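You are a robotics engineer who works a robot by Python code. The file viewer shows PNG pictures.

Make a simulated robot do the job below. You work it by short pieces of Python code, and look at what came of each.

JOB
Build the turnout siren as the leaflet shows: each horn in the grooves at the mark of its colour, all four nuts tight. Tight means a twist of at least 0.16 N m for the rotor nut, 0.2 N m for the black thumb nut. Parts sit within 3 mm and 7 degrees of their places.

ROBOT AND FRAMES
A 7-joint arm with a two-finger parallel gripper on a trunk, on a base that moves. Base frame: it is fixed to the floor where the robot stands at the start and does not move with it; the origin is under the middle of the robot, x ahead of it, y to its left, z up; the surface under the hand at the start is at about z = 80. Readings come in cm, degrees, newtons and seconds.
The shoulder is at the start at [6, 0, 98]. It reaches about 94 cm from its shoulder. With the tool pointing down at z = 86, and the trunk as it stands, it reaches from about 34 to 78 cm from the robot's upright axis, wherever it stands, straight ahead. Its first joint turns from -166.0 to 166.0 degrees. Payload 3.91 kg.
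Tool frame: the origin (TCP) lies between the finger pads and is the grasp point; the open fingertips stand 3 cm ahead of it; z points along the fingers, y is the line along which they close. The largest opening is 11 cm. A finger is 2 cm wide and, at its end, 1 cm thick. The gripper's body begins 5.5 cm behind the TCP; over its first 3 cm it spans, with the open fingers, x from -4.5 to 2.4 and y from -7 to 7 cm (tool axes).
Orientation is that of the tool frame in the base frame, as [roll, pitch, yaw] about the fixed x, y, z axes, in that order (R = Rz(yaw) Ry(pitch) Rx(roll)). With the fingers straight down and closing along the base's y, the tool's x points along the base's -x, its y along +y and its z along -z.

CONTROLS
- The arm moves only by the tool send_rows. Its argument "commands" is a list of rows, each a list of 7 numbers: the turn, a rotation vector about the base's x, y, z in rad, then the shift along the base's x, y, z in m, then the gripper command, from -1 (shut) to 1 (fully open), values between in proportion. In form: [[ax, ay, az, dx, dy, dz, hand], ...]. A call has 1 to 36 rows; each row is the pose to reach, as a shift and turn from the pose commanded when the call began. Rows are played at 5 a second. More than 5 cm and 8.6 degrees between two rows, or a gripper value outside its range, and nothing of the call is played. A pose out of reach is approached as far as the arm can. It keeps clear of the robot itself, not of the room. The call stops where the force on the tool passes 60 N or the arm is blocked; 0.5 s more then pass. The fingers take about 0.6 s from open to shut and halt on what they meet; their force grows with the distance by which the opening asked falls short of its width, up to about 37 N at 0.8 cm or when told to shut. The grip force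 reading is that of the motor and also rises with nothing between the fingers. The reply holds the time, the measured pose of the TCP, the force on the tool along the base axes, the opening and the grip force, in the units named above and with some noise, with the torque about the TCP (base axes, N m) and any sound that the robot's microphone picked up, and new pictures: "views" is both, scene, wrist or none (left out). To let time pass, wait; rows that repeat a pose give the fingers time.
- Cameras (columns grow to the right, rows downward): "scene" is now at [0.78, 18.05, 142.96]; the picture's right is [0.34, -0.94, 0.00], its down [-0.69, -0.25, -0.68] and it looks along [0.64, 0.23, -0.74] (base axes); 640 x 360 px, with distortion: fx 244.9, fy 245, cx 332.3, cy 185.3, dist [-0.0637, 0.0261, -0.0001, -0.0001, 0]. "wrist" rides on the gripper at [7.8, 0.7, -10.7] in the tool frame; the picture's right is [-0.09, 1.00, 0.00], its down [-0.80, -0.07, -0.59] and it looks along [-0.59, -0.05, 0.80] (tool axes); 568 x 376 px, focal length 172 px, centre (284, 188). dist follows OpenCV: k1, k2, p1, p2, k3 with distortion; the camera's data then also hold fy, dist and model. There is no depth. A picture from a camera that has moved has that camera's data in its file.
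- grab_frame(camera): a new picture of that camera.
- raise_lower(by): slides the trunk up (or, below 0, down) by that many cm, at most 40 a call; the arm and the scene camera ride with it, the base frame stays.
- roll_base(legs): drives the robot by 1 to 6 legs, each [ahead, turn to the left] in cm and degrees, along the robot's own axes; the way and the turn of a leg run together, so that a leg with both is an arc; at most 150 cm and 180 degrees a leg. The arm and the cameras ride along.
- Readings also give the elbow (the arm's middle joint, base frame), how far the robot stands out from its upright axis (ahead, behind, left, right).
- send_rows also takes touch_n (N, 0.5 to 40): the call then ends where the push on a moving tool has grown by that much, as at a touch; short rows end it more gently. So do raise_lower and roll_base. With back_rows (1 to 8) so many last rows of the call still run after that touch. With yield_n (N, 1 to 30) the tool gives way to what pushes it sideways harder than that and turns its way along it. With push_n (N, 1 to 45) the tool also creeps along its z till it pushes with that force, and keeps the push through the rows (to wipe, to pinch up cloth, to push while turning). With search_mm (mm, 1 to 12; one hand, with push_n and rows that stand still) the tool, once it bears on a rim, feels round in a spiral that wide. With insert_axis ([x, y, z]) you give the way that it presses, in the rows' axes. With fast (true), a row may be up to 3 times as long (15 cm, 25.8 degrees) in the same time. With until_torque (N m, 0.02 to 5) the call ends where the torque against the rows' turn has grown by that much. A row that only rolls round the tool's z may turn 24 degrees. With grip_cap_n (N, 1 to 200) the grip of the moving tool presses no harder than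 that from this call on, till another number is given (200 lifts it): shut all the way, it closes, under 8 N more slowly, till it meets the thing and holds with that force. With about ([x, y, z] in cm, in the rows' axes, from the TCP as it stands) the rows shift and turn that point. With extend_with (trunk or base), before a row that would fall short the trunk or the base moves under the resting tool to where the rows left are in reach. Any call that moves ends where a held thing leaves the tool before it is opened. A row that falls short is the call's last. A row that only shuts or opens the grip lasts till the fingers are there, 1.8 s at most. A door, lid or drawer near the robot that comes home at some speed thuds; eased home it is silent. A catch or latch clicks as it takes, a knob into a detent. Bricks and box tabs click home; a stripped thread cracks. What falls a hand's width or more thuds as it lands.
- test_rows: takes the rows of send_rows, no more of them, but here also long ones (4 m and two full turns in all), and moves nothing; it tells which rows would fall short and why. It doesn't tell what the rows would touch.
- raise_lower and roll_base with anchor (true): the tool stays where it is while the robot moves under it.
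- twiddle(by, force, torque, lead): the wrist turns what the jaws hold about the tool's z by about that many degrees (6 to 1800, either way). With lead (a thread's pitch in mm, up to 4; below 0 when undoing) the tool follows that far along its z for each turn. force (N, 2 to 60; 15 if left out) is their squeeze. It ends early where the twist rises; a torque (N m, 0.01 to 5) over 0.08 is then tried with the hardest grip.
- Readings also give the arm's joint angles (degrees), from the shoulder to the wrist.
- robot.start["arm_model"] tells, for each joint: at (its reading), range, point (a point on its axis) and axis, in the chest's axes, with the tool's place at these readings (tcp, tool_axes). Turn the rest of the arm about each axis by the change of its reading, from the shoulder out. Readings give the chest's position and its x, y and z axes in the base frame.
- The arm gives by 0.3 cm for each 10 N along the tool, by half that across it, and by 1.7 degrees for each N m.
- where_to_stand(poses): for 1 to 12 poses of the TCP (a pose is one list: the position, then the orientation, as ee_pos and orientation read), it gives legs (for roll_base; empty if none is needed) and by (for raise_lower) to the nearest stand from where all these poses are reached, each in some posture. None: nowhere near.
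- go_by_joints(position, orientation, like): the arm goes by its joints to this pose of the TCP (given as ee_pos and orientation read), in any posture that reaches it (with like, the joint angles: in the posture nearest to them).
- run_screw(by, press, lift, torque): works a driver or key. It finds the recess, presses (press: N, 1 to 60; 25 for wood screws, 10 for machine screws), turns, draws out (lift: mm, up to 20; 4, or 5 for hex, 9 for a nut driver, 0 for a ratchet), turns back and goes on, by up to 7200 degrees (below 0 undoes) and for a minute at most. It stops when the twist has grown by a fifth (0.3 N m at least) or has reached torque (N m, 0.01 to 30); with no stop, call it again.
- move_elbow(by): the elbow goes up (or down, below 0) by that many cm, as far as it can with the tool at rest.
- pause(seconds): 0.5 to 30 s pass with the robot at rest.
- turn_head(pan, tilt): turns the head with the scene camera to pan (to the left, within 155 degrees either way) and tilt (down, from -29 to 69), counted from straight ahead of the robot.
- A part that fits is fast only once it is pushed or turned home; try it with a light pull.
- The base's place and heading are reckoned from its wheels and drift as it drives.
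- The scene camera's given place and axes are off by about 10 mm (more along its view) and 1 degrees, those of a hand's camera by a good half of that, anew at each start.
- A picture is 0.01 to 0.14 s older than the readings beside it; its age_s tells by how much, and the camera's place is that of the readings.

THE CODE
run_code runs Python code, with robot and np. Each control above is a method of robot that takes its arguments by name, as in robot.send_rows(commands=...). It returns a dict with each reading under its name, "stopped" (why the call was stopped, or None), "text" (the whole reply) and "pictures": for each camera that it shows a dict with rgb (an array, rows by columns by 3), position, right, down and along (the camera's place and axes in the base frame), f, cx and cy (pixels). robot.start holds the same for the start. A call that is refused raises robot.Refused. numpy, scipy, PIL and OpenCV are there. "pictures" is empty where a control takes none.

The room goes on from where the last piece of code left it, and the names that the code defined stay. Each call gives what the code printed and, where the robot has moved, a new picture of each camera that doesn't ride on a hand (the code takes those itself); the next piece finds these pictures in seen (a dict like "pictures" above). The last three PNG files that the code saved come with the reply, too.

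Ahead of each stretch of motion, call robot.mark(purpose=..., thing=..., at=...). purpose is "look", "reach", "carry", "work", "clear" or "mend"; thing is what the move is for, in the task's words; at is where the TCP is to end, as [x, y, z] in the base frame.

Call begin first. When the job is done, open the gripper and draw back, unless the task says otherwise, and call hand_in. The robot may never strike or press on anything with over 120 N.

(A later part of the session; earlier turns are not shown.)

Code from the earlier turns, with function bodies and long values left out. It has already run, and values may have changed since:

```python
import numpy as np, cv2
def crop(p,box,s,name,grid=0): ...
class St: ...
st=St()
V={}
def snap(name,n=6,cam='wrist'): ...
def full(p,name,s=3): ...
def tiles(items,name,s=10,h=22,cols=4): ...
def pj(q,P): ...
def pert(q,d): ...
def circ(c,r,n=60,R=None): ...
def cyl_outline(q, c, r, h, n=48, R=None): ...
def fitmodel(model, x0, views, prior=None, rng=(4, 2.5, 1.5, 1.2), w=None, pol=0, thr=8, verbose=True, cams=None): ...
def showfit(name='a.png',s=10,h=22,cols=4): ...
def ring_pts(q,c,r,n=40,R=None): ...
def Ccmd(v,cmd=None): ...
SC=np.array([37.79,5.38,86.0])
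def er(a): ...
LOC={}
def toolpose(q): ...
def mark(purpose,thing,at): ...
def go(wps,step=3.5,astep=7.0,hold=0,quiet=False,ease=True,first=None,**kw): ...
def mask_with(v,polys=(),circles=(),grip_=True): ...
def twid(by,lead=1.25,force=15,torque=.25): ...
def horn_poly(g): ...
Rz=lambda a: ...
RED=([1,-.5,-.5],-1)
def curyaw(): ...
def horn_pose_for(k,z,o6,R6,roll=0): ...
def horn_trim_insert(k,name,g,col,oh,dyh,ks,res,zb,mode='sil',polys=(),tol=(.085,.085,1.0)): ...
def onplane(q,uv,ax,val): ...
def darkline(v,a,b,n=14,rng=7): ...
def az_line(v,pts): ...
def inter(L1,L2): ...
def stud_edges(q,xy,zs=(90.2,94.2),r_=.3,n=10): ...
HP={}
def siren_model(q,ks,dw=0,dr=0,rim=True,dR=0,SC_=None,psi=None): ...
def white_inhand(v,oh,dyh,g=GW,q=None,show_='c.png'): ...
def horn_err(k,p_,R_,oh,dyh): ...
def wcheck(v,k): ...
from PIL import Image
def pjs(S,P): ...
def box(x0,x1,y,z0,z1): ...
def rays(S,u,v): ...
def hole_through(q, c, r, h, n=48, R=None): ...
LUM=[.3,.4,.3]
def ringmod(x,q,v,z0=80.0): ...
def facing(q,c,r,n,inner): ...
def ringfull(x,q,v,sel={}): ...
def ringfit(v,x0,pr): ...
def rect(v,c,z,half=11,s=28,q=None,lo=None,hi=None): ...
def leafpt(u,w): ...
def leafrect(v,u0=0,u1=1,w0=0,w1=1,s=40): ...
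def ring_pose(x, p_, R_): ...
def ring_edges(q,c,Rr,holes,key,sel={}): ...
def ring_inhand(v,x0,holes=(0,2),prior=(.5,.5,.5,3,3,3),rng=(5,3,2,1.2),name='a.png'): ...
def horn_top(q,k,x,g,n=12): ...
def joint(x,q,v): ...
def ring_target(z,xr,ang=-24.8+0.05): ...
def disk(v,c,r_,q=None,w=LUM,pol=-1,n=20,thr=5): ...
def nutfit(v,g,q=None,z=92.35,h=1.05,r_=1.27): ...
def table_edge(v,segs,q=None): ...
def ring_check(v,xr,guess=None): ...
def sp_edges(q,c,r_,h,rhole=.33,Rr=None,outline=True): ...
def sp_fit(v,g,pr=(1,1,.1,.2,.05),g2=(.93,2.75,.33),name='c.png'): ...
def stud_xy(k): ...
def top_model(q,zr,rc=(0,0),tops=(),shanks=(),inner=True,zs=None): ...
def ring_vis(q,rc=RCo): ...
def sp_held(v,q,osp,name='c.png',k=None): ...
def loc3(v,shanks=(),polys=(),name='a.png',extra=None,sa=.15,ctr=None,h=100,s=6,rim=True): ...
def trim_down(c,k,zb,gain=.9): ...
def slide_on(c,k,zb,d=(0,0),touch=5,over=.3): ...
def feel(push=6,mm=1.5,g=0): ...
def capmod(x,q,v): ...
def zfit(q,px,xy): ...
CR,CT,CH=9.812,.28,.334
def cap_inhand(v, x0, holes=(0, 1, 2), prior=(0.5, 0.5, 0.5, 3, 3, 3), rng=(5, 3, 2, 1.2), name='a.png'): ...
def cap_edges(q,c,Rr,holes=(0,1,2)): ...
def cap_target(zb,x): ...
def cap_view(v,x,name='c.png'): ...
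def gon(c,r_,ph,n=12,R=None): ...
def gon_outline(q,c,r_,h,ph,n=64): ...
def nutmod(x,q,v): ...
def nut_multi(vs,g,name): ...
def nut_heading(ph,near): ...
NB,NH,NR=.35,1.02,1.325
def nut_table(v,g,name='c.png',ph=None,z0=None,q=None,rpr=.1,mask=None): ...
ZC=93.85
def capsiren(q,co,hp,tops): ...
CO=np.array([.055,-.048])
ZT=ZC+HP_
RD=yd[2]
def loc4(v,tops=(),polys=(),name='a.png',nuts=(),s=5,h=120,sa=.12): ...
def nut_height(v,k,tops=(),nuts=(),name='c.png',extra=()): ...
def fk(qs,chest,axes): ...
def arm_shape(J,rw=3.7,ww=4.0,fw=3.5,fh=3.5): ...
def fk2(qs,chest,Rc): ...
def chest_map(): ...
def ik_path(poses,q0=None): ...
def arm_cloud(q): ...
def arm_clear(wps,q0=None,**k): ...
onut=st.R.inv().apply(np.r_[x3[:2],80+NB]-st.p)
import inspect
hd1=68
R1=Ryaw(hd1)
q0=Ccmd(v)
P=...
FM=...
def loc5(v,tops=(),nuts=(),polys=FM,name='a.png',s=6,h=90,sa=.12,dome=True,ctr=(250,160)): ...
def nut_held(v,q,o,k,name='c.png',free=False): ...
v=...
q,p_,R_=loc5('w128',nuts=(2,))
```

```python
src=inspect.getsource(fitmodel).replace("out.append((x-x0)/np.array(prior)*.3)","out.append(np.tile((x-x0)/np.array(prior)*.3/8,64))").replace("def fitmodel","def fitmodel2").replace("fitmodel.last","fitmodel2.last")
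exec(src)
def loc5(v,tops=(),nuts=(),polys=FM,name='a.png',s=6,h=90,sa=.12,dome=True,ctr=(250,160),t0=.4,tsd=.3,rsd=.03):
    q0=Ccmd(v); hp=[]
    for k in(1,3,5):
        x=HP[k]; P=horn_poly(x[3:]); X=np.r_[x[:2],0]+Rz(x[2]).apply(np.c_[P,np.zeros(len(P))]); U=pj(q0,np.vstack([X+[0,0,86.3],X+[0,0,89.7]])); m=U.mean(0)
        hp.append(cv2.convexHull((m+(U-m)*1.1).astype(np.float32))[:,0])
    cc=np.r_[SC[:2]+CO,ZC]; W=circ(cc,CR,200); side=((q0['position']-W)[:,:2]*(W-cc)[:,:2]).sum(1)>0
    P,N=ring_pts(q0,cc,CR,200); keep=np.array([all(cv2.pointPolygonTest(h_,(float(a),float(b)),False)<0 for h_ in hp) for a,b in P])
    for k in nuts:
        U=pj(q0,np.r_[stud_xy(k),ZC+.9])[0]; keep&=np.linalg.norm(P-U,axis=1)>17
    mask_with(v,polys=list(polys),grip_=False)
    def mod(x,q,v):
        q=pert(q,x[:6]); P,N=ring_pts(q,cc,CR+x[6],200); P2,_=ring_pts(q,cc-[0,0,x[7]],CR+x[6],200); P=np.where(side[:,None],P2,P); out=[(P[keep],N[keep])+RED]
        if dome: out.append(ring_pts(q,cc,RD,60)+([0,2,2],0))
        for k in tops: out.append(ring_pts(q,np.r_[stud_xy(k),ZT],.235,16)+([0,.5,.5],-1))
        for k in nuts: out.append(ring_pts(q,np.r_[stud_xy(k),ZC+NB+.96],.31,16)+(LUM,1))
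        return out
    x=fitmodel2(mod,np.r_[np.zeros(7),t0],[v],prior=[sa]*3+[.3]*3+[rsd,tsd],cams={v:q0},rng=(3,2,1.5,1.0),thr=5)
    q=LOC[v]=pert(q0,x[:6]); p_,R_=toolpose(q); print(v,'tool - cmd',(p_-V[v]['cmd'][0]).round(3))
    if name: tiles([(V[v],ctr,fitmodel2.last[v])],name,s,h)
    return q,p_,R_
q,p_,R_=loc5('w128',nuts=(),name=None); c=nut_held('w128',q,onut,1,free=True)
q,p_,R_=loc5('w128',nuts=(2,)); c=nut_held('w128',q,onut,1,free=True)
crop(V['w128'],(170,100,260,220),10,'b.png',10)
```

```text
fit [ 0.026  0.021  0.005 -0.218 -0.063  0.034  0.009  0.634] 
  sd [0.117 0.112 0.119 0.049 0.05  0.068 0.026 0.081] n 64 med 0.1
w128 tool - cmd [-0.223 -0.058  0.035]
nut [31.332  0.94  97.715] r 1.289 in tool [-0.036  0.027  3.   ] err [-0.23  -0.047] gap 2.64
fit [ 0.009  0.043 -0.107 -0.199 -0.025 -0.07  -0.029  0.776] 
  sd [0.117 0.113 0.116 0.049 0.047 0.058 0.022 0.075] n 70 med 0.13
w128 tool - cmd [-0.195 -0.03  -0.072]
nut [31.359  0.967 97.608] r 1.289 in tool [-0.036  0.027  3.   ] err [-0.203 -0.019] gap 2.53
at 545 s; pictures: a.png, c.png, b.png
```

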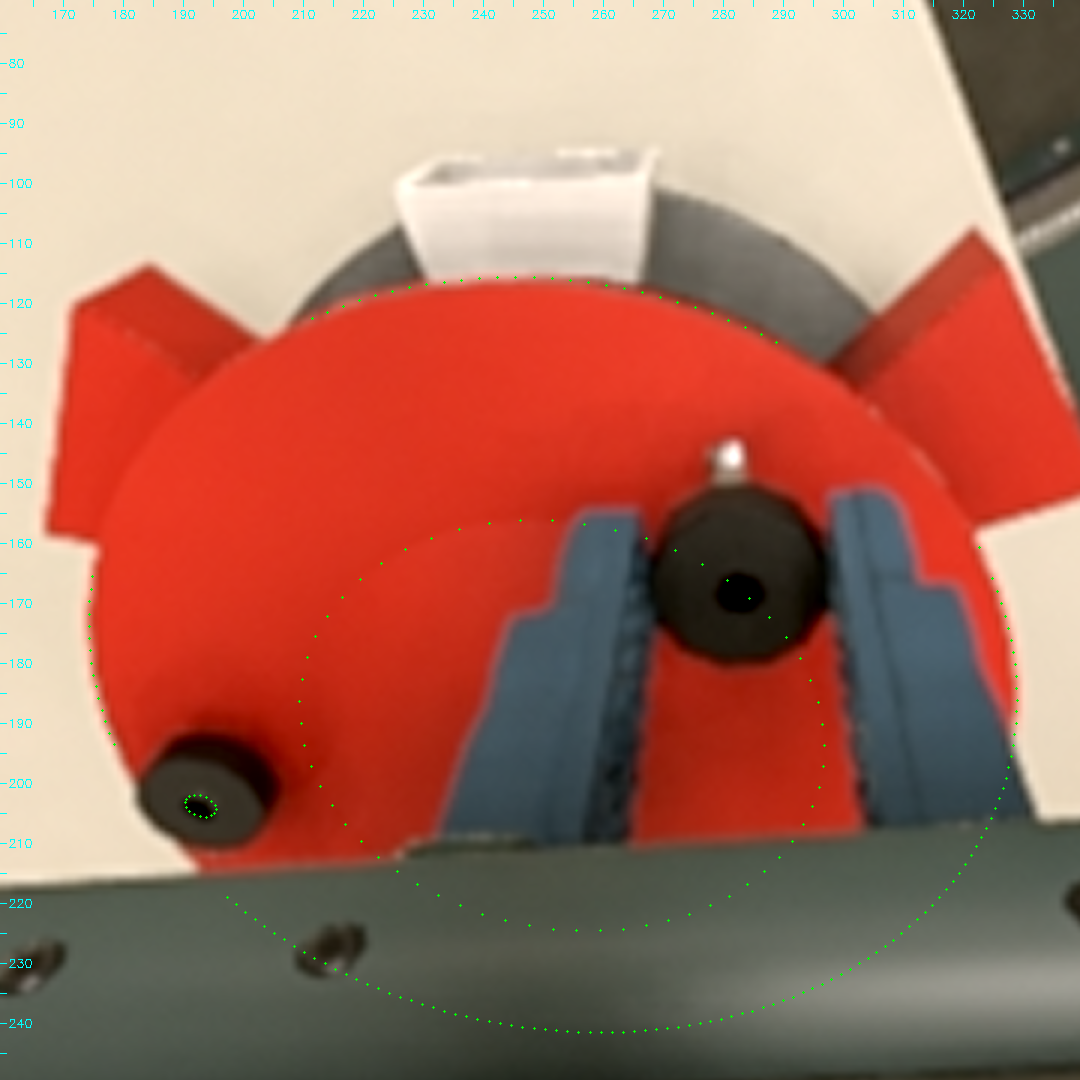

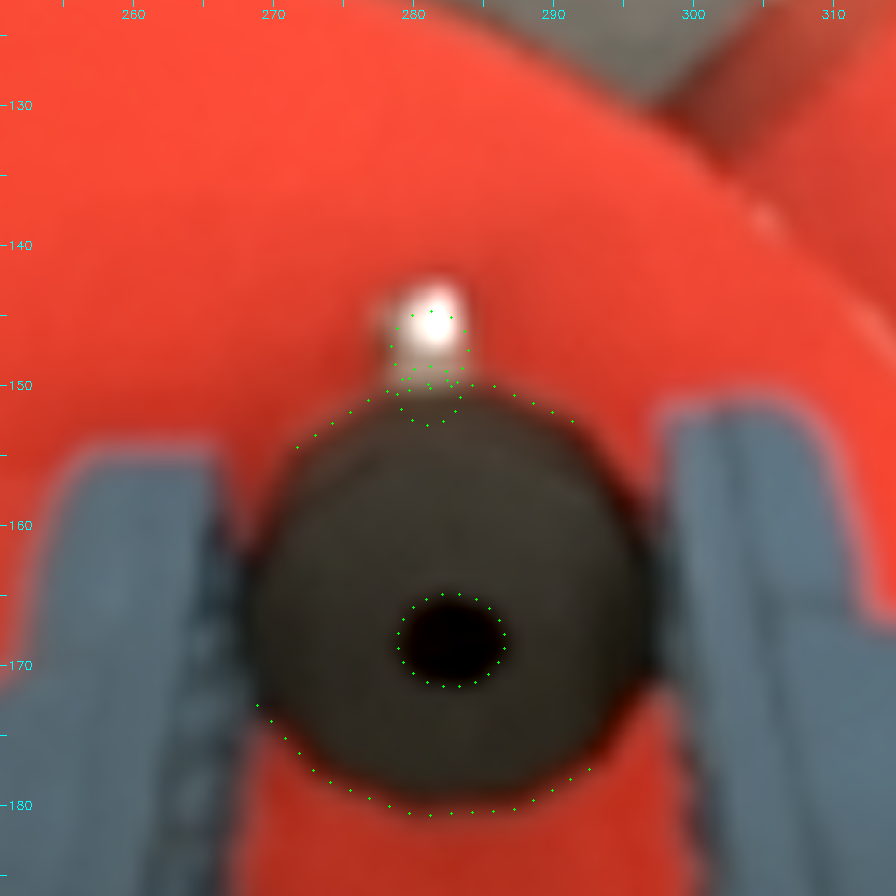

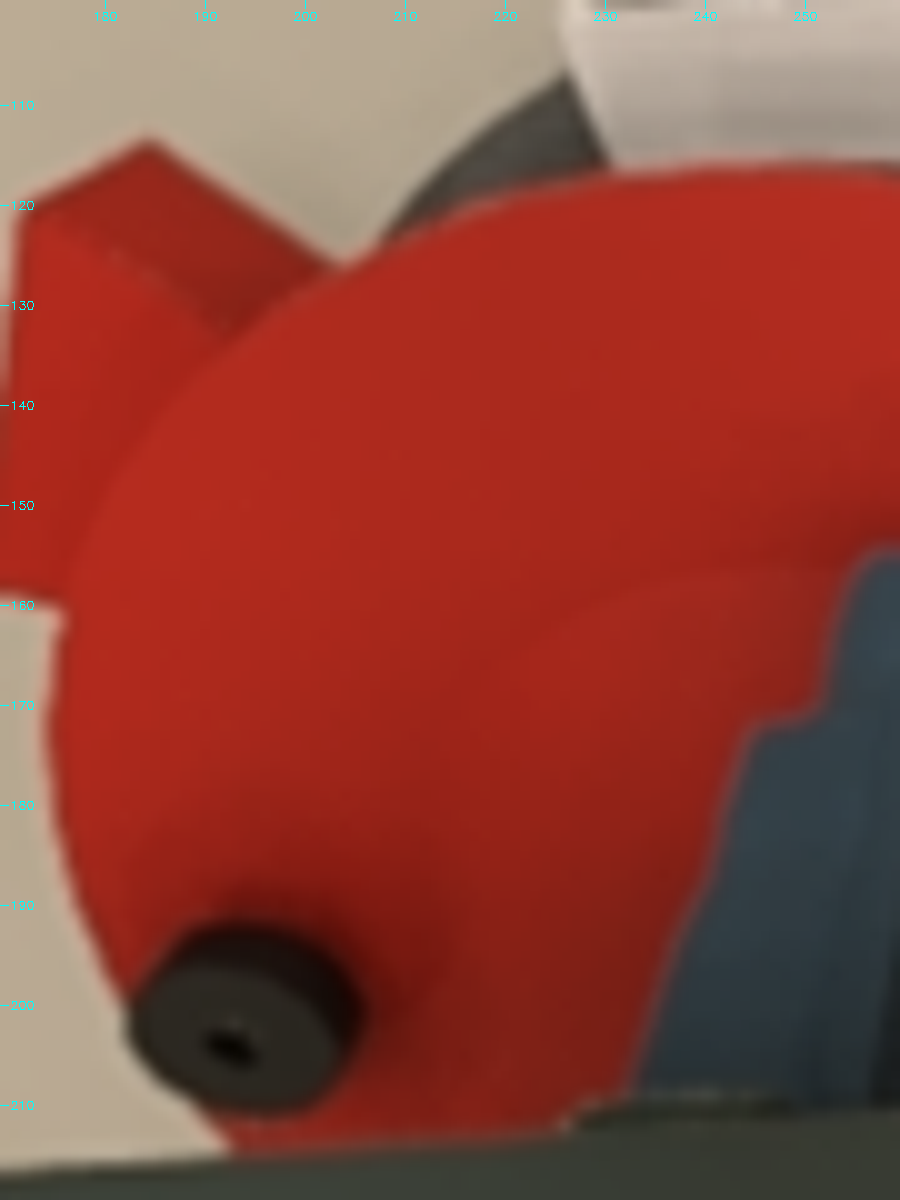

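```python
items=[]
def studpts(q,k): return np.vstack([pj(q,circ(np.r_[stud_xy(k),ZT],.235,12)),pj(q,circ(np.r_[stud_xy(k),ZC],.3,12))])
for v in('w119','w120','w121'):
    q,p_,R_=loc5(v,tops=(0,1),name=None,t0=.65,tsd=.05); c=nut_held(v,q,np.array([0,0,3.13]),2,name=None,free=True)
    if v=='w119':
        for k in(2,0,1): items.append((V[v],pj(q,np.r_[stud_xy(k),ZC+.4])[0],studpts(q,k)))
q,p_,R_=loc5('w128',nuts=(2,),name=None,t0=.65,tsd=.05); c=nut_held('w128',q,onut,1,free=True,name=None)
items.append((V['w128'],pj(q,np.r_[stud_xy(1),ZC+.4])[0],studpts(q,1)))
for v in('w115','w124'):
    q,p_,R_=loc5(v,name=None,t0=.65,tsd=.05,polys=[[(215,212),(245,148),(320,143),(350,207)],FM[1]])
    for k in(0,1,2):
        U=pj(q,np.r_[stud_xy(k),ZC+.4])[0]; print(v,k,U.round())
        if U[1]<205 and not(v=='w124' and k==2): items.append((V[v],U,studpts(q,k)))
tiles(items,'a.png',16,10)
```

```text
fit [ 0.163 -0.081 -0.063 -0.078 -0.093  0.035  0.043  0.65 ] 
  sd [0.087 0.081 0.089 0.035 0.031 0.024 0.009 0.05 ] n 149 med 0.1
w119 tool - cmd [-0.058 -0.069  0.055]
nut [44.649  2.122 97.735] r 1.319 in tool [-0.006  0.02   3.13 ] err [-0.06  -0.061] gap 2.66
fit [ 0.141 -0.077 -0.129 -0.067 -0.142 -0.025  0.048  0.65 ] 
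  sd [0.078 0.07  0.095 0.032 0.025 0.023 0.01  0.05 ] n 146 med 0.09
w120 tool - cmd [-0.043 -0.13  -0.007]
nut [44.732  2.031 95.318] r 1.321 in tool [-0.004  0.016  3.13 ] err [ 0.023 -0.152] gap 0.24
fit [ 0.151 -0.092 -0.091 -0.049 -0.07   0.152  0.046  0.65 ] 
  sd [0.074 0.069 0.087 0.031 0.023 0.021 0.009 0.05 ] n 139 med 0.1
w121 tool - cmd [-0.025 -0.051  0.173]
nut [44.722  2.165 94.694] r 1.323 in tool [0.002 0.014 3.13 ] err [ 0.013 -0.018] gap -0.39
fit [ 0.003  0.054 -0.094 -0.196 -0.02  -0.04  -0.02   0.688] 
  sd [0.118 0.112 0.119 0.05  0.049 0.06  0.023 0.043] n 69 med 0.14
w128 tool - cmd [-0.196 -0.025 -0.042]
nut [31.358  0.971 97.638] r 1.289 in tool [-0.036  0.027  3.   ] err [-0.204 -0.015] gap 2.56
fit [ 0.1    0.04  -0.    -0.015 -0.026  0.124  0.038  0.65 ] 
  sd [0.092 0.096 0.12  0.035 0.037 0.037 0.014 0.05 ] n 138 med 0.07
w115 tool - cmd [-0.022 -0.007  0.127]
w115 0 [336. 172.]
w115 1 [283.  56.]
w115 2 [230. 172.]
fit [-0.046 -0.259 -0.012 -0.142  0.334  0.068  0.032  0.636] 
  sd [0.114 0.106 0.12  0.034 0.047 0.072 0.019 0.047] n 105 med 0.18
w124 tool - cmd [-0.093  0.326  0.041]
w124 0 [168. 162.]
w124 1 [249. 225.]
w124 2 [284. 148.]
at 545 s; pictures: a.png
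```

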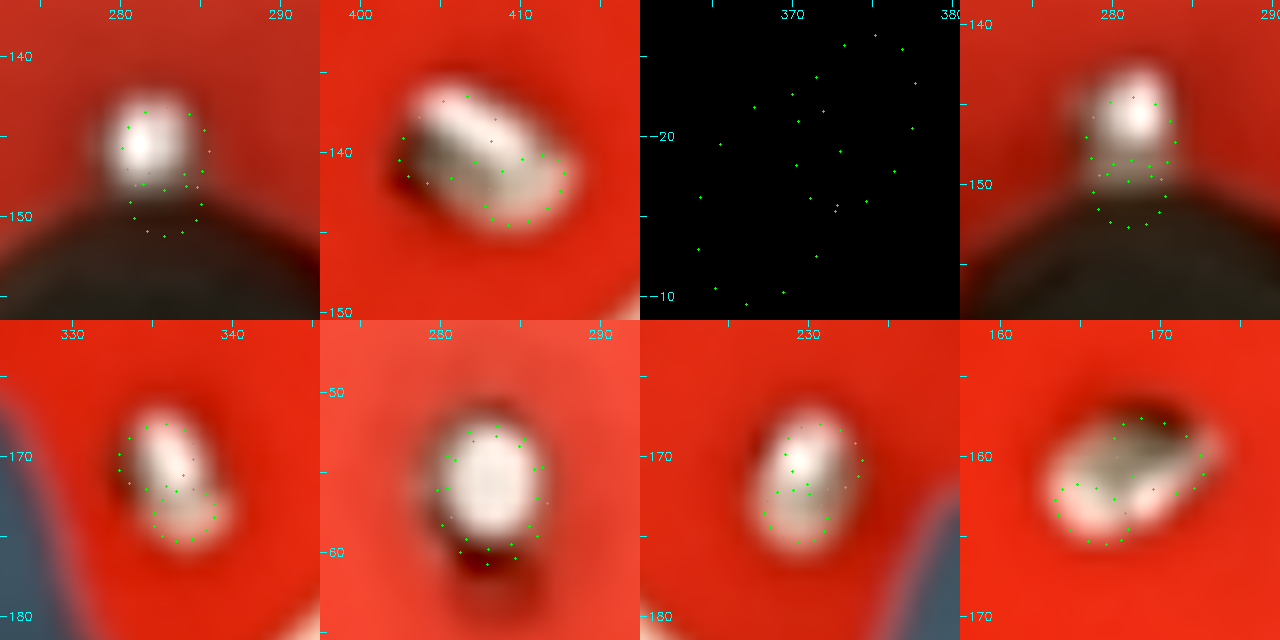

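```python
q128=q; c128=c
T=st.p+np.array([0.173,-0.027,-2.2])
r=go([(st.p+[0.173,-0.027,-1.0],R1),(T,R1)],step=.6)
snap('w129')
q,p_,R_=loc5('w129',nuts=(2,),t0=.68,tsd=.04,ctr=(245,160),h=100); c=nut_held('w129',q,onut,1,free=True)
```

```text
t 546.2 stop: None | pos [31.82, 2.01, 98.51] ori [-179.8, 0.2, -111.8] F [-0.7, 0.0, -0.5] T [0.02, 0.0, 0.01] open 2.6 ff 20.8 q [84.1, 32.5, 18.4, 117.4, -17.9, 32.7, -118.9]
    ["joints allow a turn about the tool's z of: [360.0, -90.0]"]
    cmd [31.74  0.93 98.48] err [-0.08  0.14  0.03] [ 0.11 -0.26 -0.2 ] chest [8.06, 42.42, 116.37]
fit [ 0.041 -0.031  0.006 -0.227 -0.03   0.09   0.017  0.671] 
  sd [0.117 0.107 0.119 0.047 0.048 0.055 0.027 0.036] n 63 med 0.09
w129 tool - cmd [-0.222 -0.022  0.097]
nut [31.507  0.955 95.577] r 1.292 in tool [-0.041  0.03   3.   ] err [-0.055 -0.031] gap 0.5
at 546 s; pictures: scene, a.png, c.png
```

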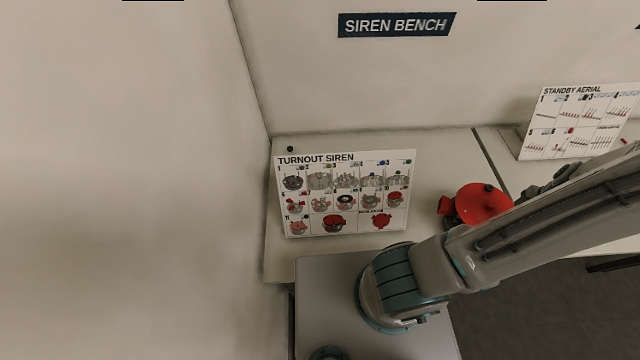

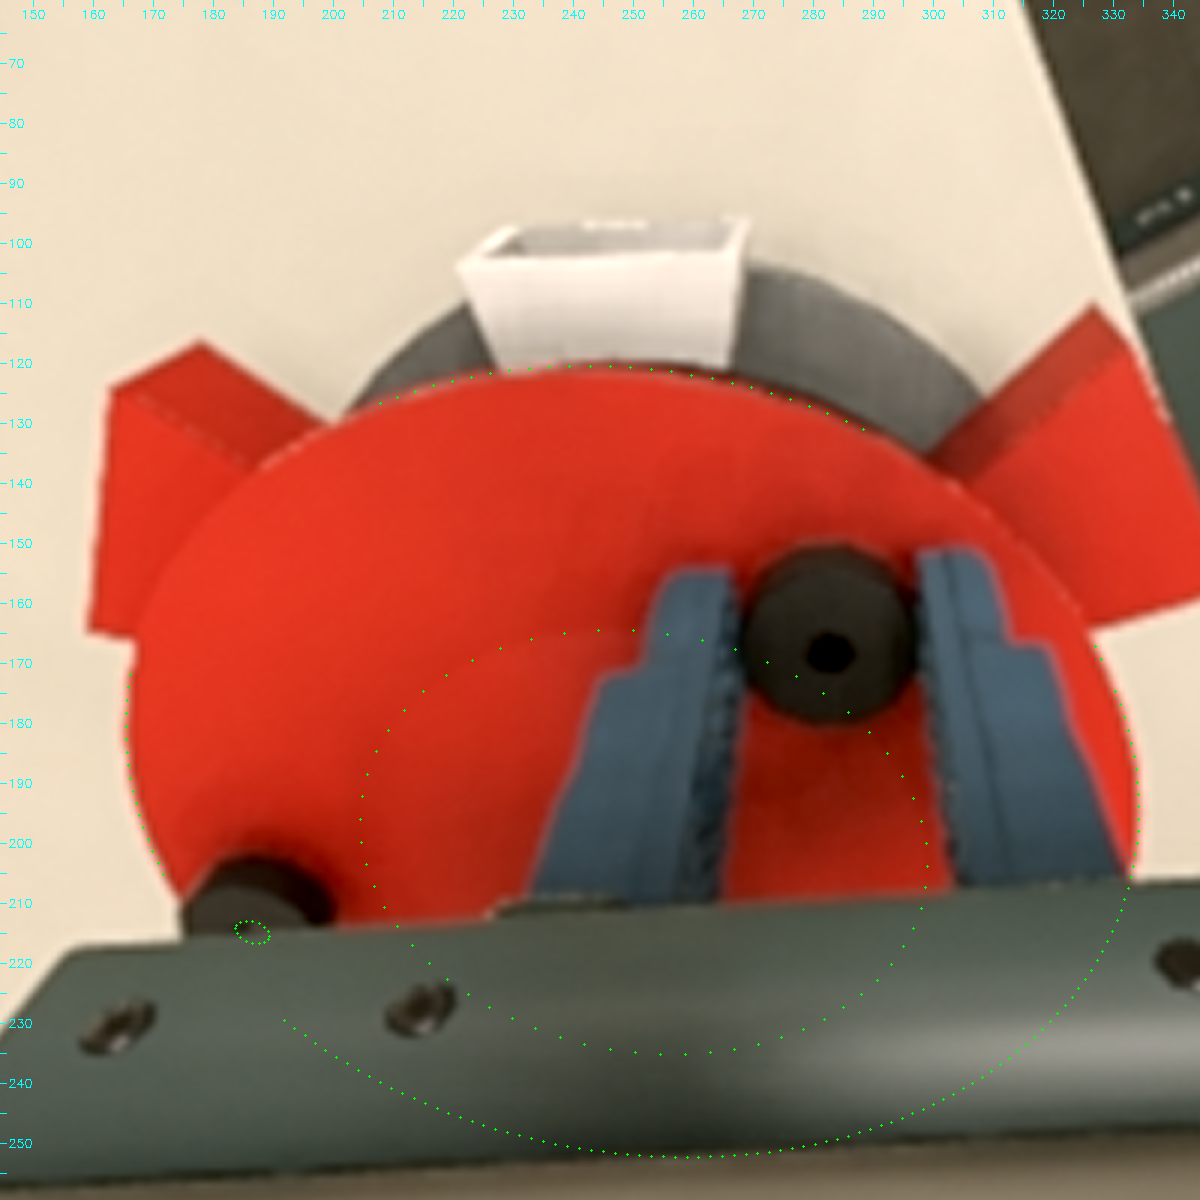

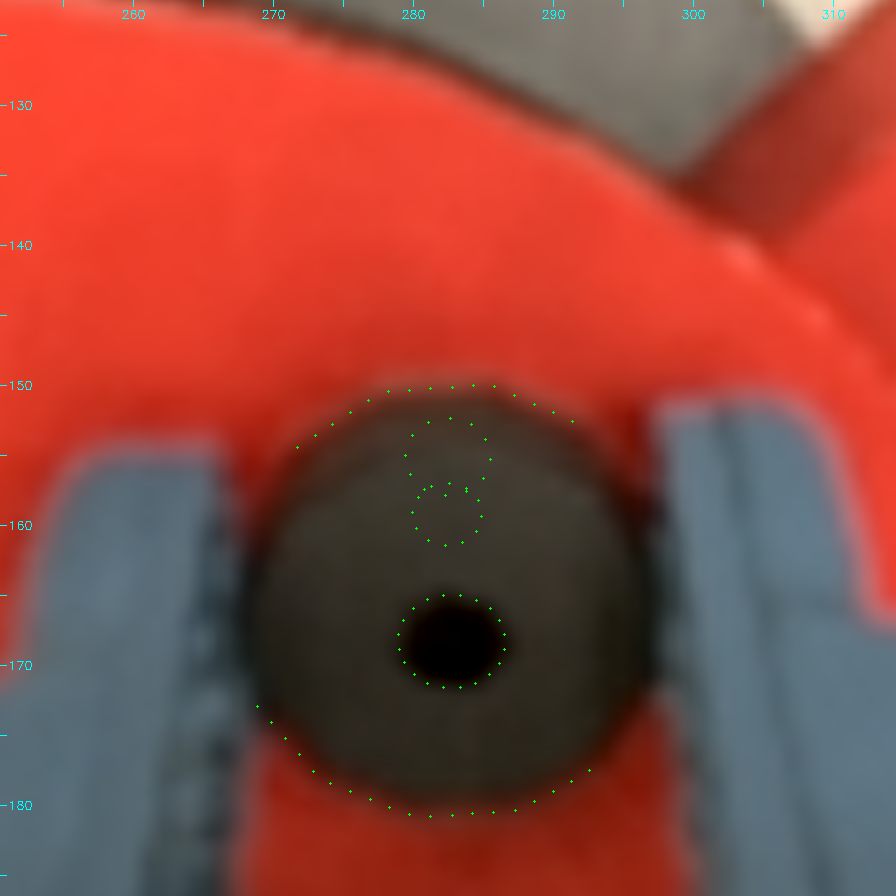

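```python
z0=st.p[2]
P0=st.p.copy()
r=go([(P0+[0.03,-0.015,-0.2],R1),(P0+[0.03,-0.015,-1.15],R1)],step=.09,ease=False,touch_n=3)
snap('w130')
q,p_,R_=loc5('w130',nuts=(),t0=.68,tsd=.04,ctr=(245,160),h=100,polys=FM+[[(170,200),(203,200),(203,220),(170,220)]]); c=nut_held('w130',q,onut,1,free=True)
```

```text
t 547.9 stop: stopped in row 6: the force on the tool changed by as much as was asked; the commanded pose now lies on the row's line, as far along as the tool got | pos [31.77, 1.93, 98.33] ori [-179.8, 0.2, -111.8] F [0.2, -0.6, 0.9] T [0.01, 0.0, -0.01] open 2.6 ff 21.6 q [83.9, 32.7, 18.2, 117.5, -18.0, 32.4, -118.7]
    ["joints allow a turn about the tool's z of: [360.0, -90.0]", "stopped in row 6: the force on the tool changed by as much as was asked; the commanded pose now lies on the row's line, as far along as the tool got"]
    cmd [31.76  0.92 98.36] err [-0.15  0.07 -0.03] [ 0.11 -0.26 -0.2 ] chest [8.05, 42.42, 116.37]
fit [ 0.029 -0.028  0.007 -0.209  0.018 -0.046  0.011  0.671] 
  sd [0.116 0.108 0.119 0.047 0.048 0.054 0.026 0.036] n 61 med 0.08
w130 tool - cmd [-0.205  0.024 -0.04 ]
nut [31.541  0.993 95.317] r 1.297 in tool [-0.042  0.032  3.   ] err [-0.021  0.006] gap 0.24
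at 548 s; pictures: scene, a.png, c.png
```

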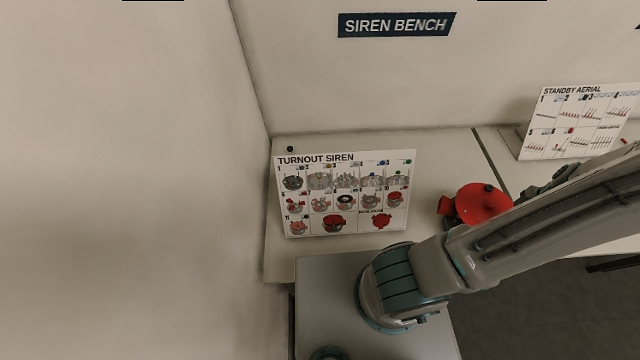

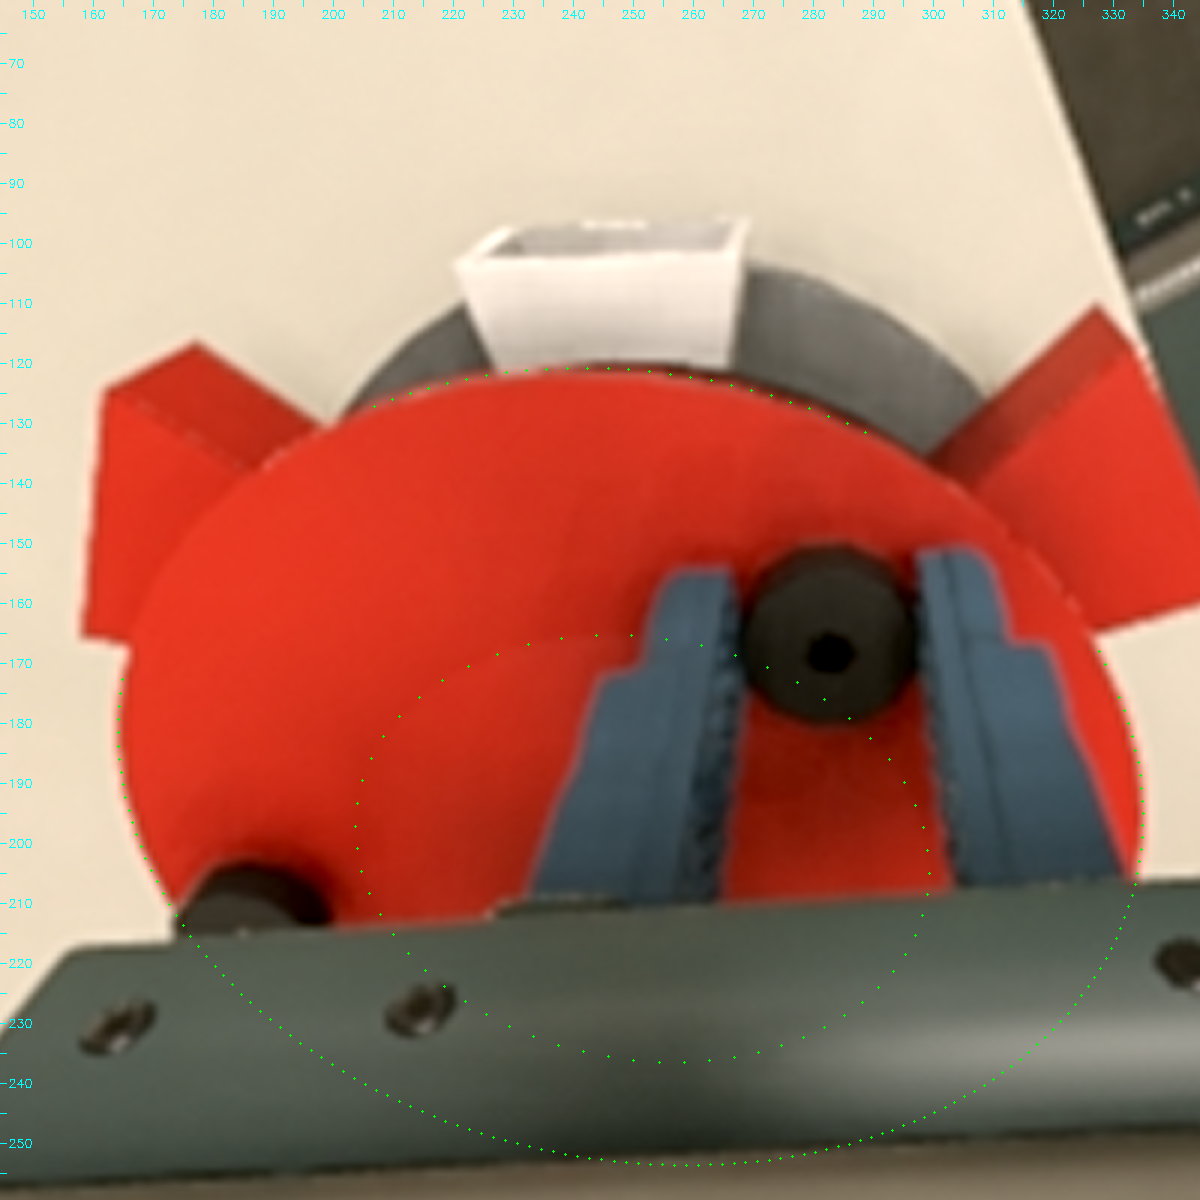

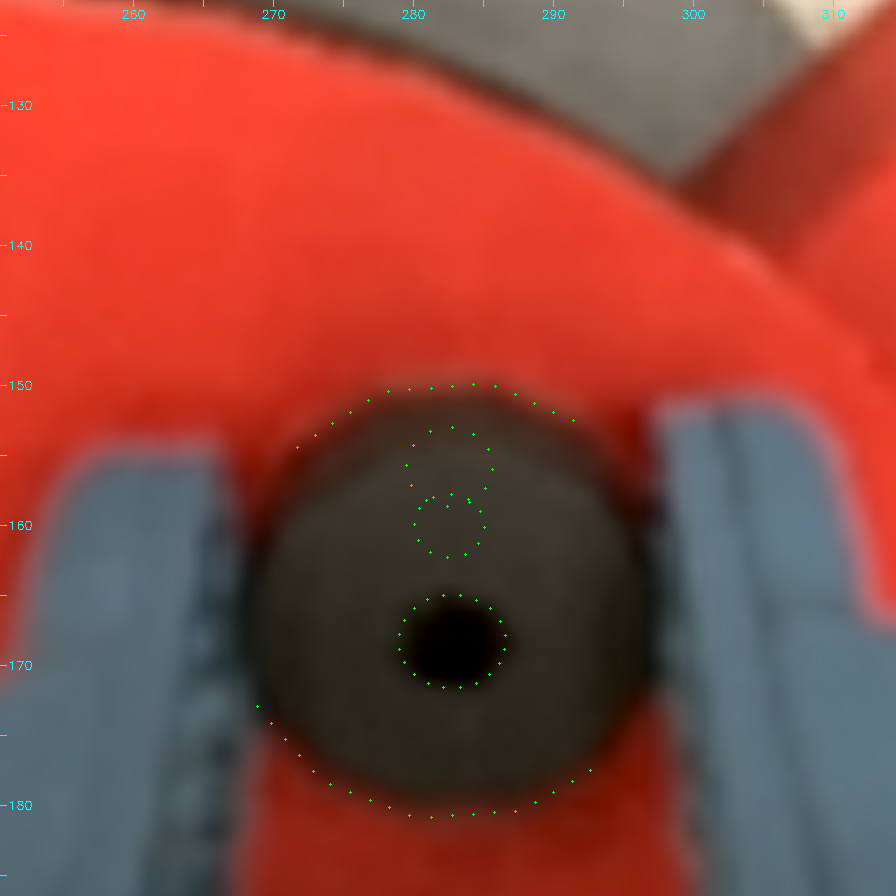

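```python
r=robot.pause(seconds=1.0); print(r['text'])
# depth of the held nut from its apparent size, against the first nut (depth 3.13)
def held_fit(v,name=None):
    q=Ccmd(v); p_,R_=toolpose(q); m=V[v].get('mask'); V[v]['mask']=np.zeros((376,568),np.uint8); hd_=np.degrees(np.arctan2(*(-R_.apply([1,0,0]))[1::-1]))
    c0=p_+R_.apply([0,0,3.1]); kk=np.abs(gon_outline(q,c0,1.337,1.01,hd_-15)[1][:,0])<.8
    def mod(x,q,v):
        c=p_+R_.apply(x[:3]); P,N=gon_outline(q,c,1.32,1.01,hd_-15)
        return [(P[kk],N[kk],None,0),ring_pts(q,c+[0,0,.96],x[3],20)+(LUM,1)]
    x=fitmodel2(mod,[0,0,3.1,.33],[v],prior=[.5,.5,1,.1],cams={v:q},rng=(2,1.2),thr=4,verbose=False); V[v]['mask']=m; print(v,x.round(3)); return x
for v in('w118','w119','w120','w121','w127','w128','w129','w130'): held_fit(v)
tiles([(V[v],(283,163),[]) for v in('w118','w127','w120','w130')],'a.png',12,24,cols=2)
```

```text
time: 548.9
ee_pos: [31.77, 1.93, 98.33]
orientation: [-179.8, 0.2, -111.8]
wrist_force: [-0.7, -0.5, 1.5]
mean force: [-0.18, -0.18, 0.7]
wrist_torque: [0.02, -0.01, -0.02]
opening: 2.6
finger_force: 21.7
joint angles: [83.9, 32.7, 18.2, 117.5, -18.0, 32.4, -118.7]
elbow: [18.77, 19.5, 146.18]
trunk travel left (down, up): [-60.9, 0.1]
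robot x, y, heading: [8.28, 42.51, 2.7]
stands out: [28.0, 25.7, 25.8, 50.9]
chest position: [8.06, 42.42, 116.37]
chest axes: [[0.999, 0.0451, 0.0], [-0.0451, 0.999, 0.0001], [0.0, -0.0001, 1.0]]
head pan, tilt: [-5.1, 58.0]
w118 [0.036 0.018 3.048 0.329]
w119 [-0.013  0.02   3.139  0.33 ]
w120 [-0.003  0.014  3.13   0.339]
w121 [0.01  0.013 3.116 0.341]
w127 [-0.178  0.005  3.263  0.341]
w128 [-0.186  0.016  3.264  0.323]
w129 [-0.176  0.021  3.237  0.325]
w130 [-0.153  0.024  3.195  0.328]
at 549 s; pictures: scene, a.png
```

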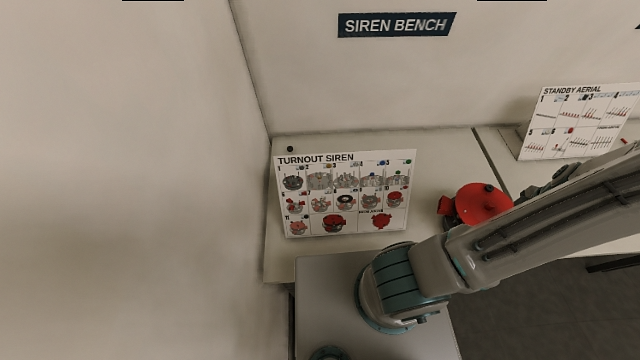

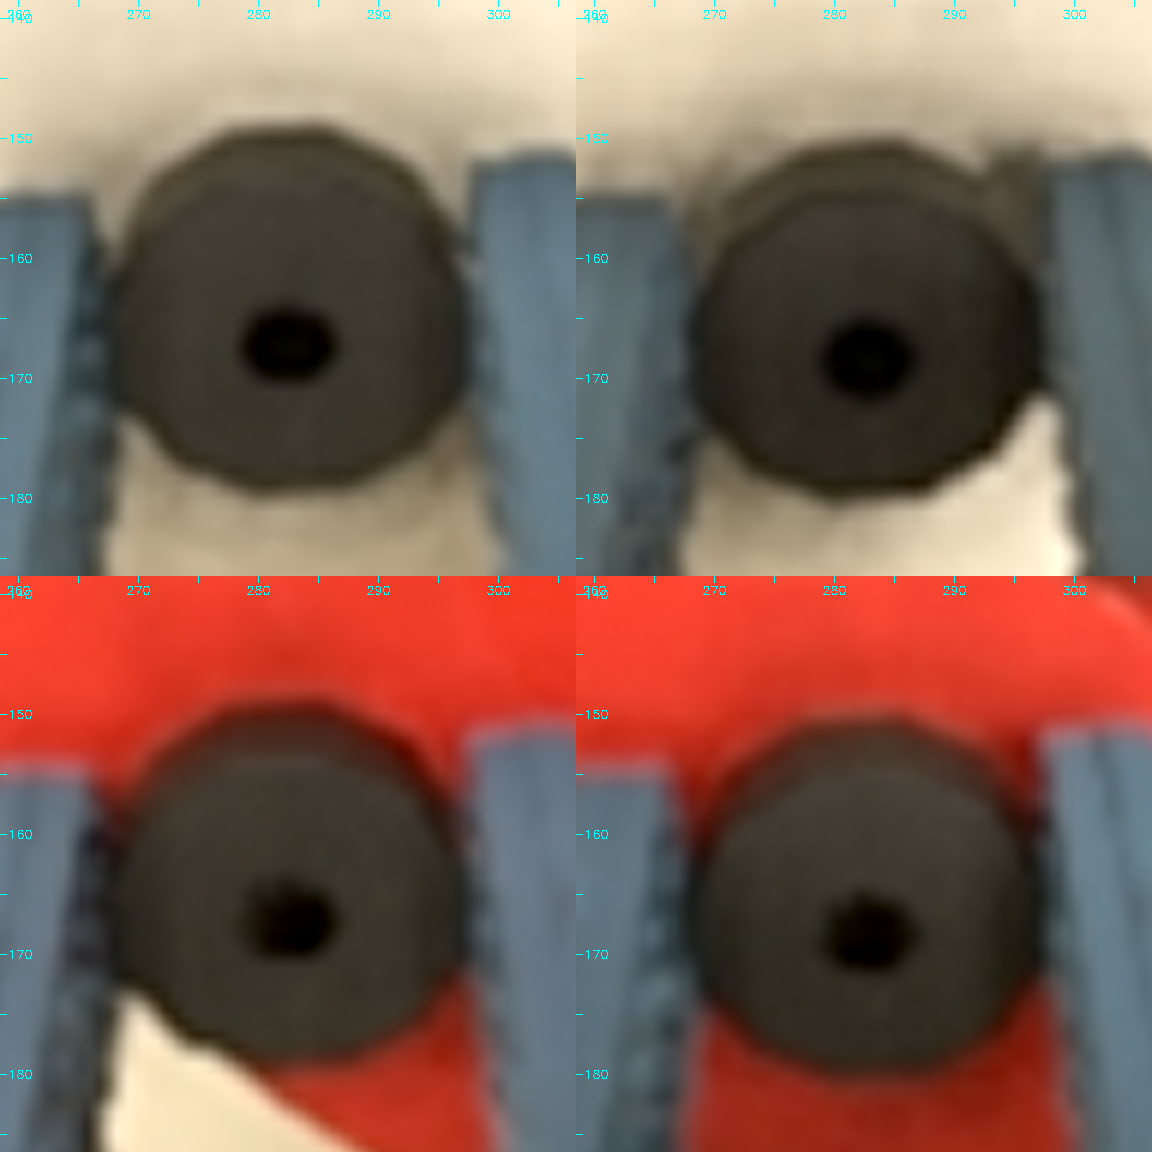

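```python
onut=np.array([-0.175,0.02,3.24])
P0=st.p.copy(); d=-0.17*er(hd1)
mark('mend','black thumb nut',P0+d+[0,0,-.5])
r=go([(P0+d*.4+[0,0,.08],R1),(P0+d+[0,0,.08],R1)],step=.12,ease=False)
snap('w131')
q,p_,R_=loc5('w131',nuts=(),t0=.68,tsd=.04,name=None,polys=FM+[[(170,200),(203,200),(203,220),(170,220)]]); c=nut_held('w131',q,onut,1,free=True,name=None)
e=c[:2]-stud_xy(1); print('along',e@er(hd1)[:2],'left',e@er(hd1+90)[:2])
```

```text
t 549.7 stop: None | pos [31.83, 1.79, 98.33] ori [-179.8, 0.3, -111.8] F [-0.3, -0.8, 0.3] T [-0.04, -0.02, -0.01] open 2.6 ff 21.8 q [84.1, 32.8, 18.3, 117.1, -17.9, 32.7, -118.9]
    ["joints allow a turn about the tool's z of: [360.0, -90.0]"]
    cmd [31.69  0.76 98.44] err [-0.02  0.08 -0.11] [ 0.2 -0.3 -0.2] chest [8.06, 42.41, 116.37]
fit [ 0.035  0.013  0.003 -0.145 -0.037 -0.053  0.004  0.674] 
  sd [0.117 0.109 0.119 0.048 0.047 0.054 0.026 0.036] n 59 med 0.1
w131 tool - cmd [-0.148 -0.03  -0.05 ]
nut [31.6    0.905 95.148] r 1.321 in tool [-0.182  0.016  3.24 ] err [ 0.038 -0.081] gap 0.07
along -0.06093823437154322 left -0.06545662478996596
at 550 s; pictures: scene
```

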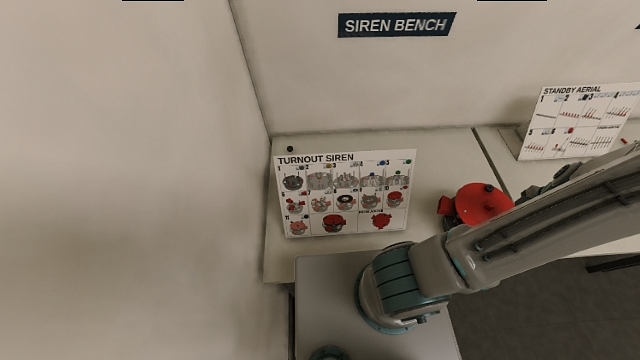

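```python
mark('carry','black thumb nut',st.p+[0,0,-.6])
P0=st.p.copy()
r=go([(P0+[0,0,-0.85],R1)],step=.085,ease=False,touch_n=3)
snap('w132')
q,p_,R_=loc5('w132',nuts=(),t0=.68,tsd=.04,name=None,polys=FM+[[(168,200),(203,200),(203,220),(168,220)]]); c=nut_held('w132',q,onut,1,free=True)
e=c[:2]-stud_xy(1); print('along',e@er(hd1)[:2],'left',e@er(hd1+90)[:2])
```

```text
t 551.9 stop: stopped in row 9: the force on the tool changed by as much as was asked; the commanded pose now lies on the row's line, as far along as the tool got | pos [31.83, 1.72, 97.83] ori [-179.8, 0.2, -111.8] F [-0.7, -1.2, 0.2] T [0.01, 0.02, -0.01] open 2.6 ff 20.4 q [83.8, 33.4, 17.9, 117.2, -18.3, 32.0, -118.7]
    ["joints allow a turn about the tool's z of: [360.0, -90.0]", "stopped in row 9: the force on the tool changed by as much as was asked; the commanded pose now lies on the row's line, as far along as the tool got"]
    cmd [31.69  0.76 97.83] err [-0.02  0.01  0.  ] [ 0.11 -0.26 -0.2 ] chest [8.06, 42.42, 116.37]
fit [ 0.028 -0.006  0.006 -0.198 -0.001  0.03   0.006  0.678] 
  sd [0.117 0.108 0.119 0.047 0.047 0.053 0.026 0.036] n 59 med 0.07
w132 tool - cmd [-0.198  0.005  0.033]
nut [31.539  0.921 94.623] r 1.323 in tool [-0.16  0.02  3.24] err [-0.023 -0.066] gap -0.46
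along -0.0693653920140084 left -0.003494101097067077
at 552 s; pictures: scene, c.png
```

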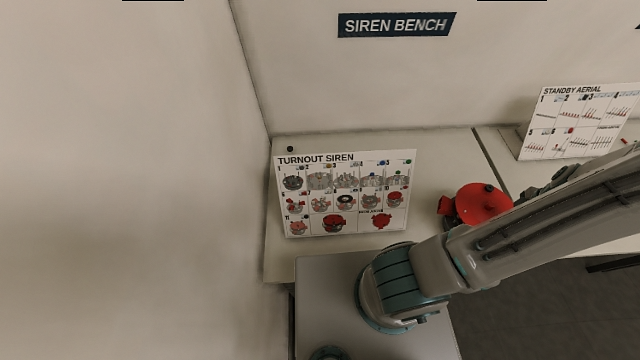

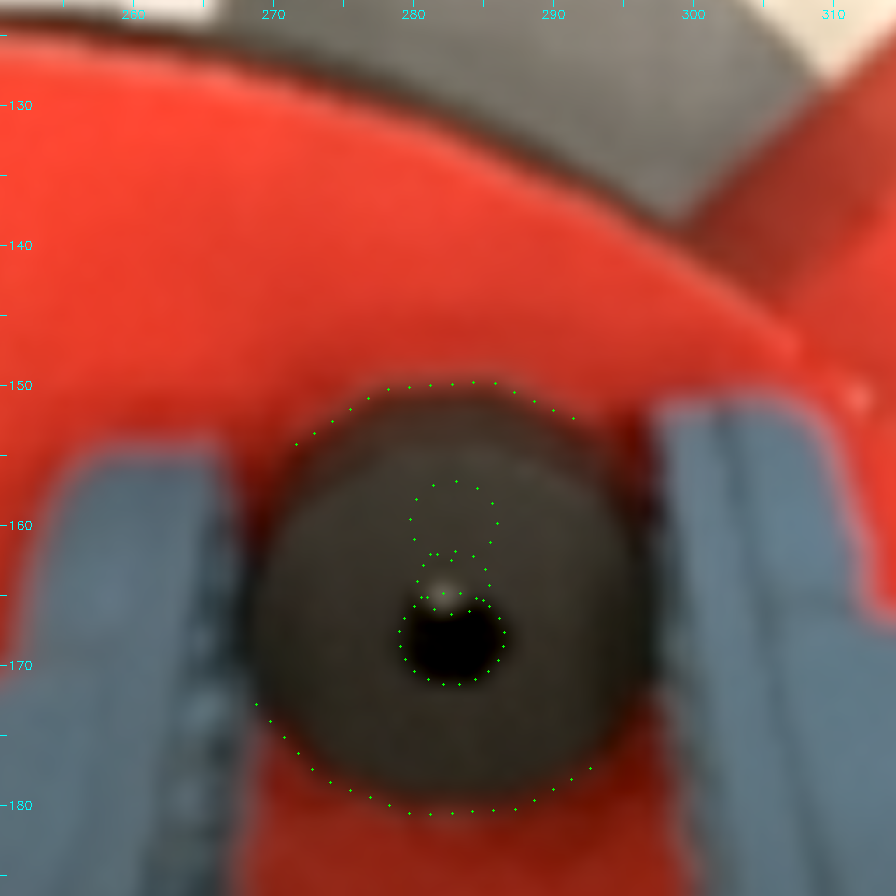

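```python
mark('work','black thumb nut',st.p+[0,0,-.2])
r=go([(st.p+[0,0,-0.1],R1)],ease=False)
r=twid(360,lead=1.0,force=15,torque=.3)
snap('w133'); full(V['w133'],'b.png',2); print(curyaw(),st.p)
```

```text
t 552.3 stop: None | pos [31.83, 1.72, 97.83] ori [-179.8, 0.2, -111.8] F [0.3, 1.1, 3.1] T [0.04, 0.02, -0.02] open 2.6 ff 21.2 q [83.8, 33.4, 17.9, 117.2, -18.3, 32.0, -118.7]
    ["joints allow a turn about the tool's z of: [360.0, -90.0]"]
    cmd [31.69  0.76 97.73] err [-0.02  0.01  0.1 ] [ 0.11 -0.26 -0.2 ] chest [8.05, 42.43, 116.37]
t 569.7 stop: None | pos [31.88, 1.95, 97.73] ori [-179.9, 0.0, 68.2] F [0.5, 0.2, -0.4] T [-0.03, 0.01, -0.01] open 4.12 ff 0.0 q [46.7, 35.3, -27.4, 117.4, 28.5, 33.8, 20.5]
    ['mean force: [0.03, -0.13, 0.2]', 'fingers rolled: 360.0', 'strokes: 3']
   elbow [30.87, 24.38, 145.34]
-112.2 [31.72286783  1.00256651 97.73      ]
at 570 s; pictures: scene, b.png
```

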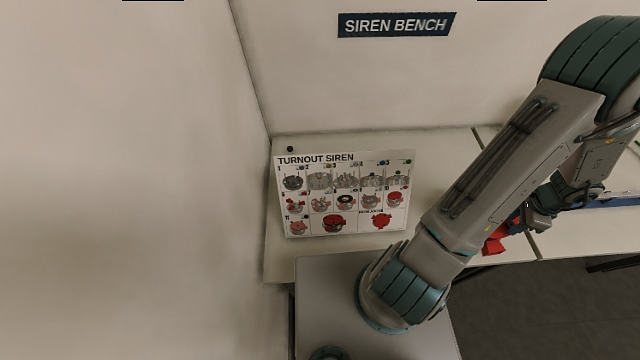

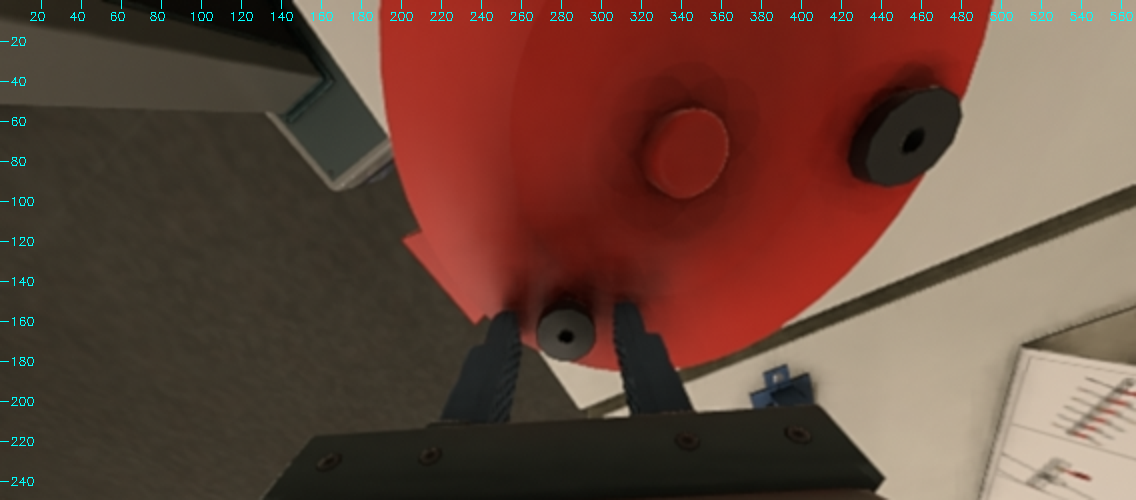

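```python
FM2=[[(217,214),(234,172),(243,168),(246,153),(262,148),(305,144),(320,146),(324,163),(331,165),(350,207)],FM[1]]
def nut_height2(v,k,nuts=(),tops=(),name='c.png',ctr=(330,100),h=150,s=4):
    q,p_,R_=loc5(v,tops=tops,nuts=nuts,polys=FM2,t0=.68,tsd=.04,ctr=ctr,h=h,s=s); V[v]['mask']=np.zeros((376,568),np.uint8)
    def mod(x,q,v):
        c=np.r_[stud_xy(k)+x[1:3],x[0]]; P,N=cyl_outline(q,c,1.315,1.01,48)
        return [(P,N,[1,0,0],1),ring_pts(q,c+[0,0,.96],.33,20)+(LUM,1)]
    x=fitmodel(mod,[p_[2]-3.2,0,0],[v],prior=[1,.02,.02],cams={v:q},rng=(3,2,1.2),thr=4,verbose=False); showfit(name,16,24)
    print('disc bottom above cap %.2f'%(x[0]-ZC),'tips above cap %.2f'%(p_[2]-3-ZC),'axis off',(p_[:2]-stud_xy(k)).round(2),x.round(2)); return x[0]-ZC,p_
nut_height2('w133',1,nuts=(2,))
```

```text
fit [-0.154 -0.123 -0.023 -0.132  0.175  0.041  0.047  0.68 ] 
  sd [0.093 0.106 0.106 0.039 0.034 0.028 0.014 0.04 ] n 87 med 0.2
w133 tool - cmd [-0.112  0.147  0.052]
disc bottom above cap 0.62 tips above cap 0.93 axis off [0.05 0.16] [94.47 -0.02 -0.  ]
at 570 s; pictures: a.png, c.png
```

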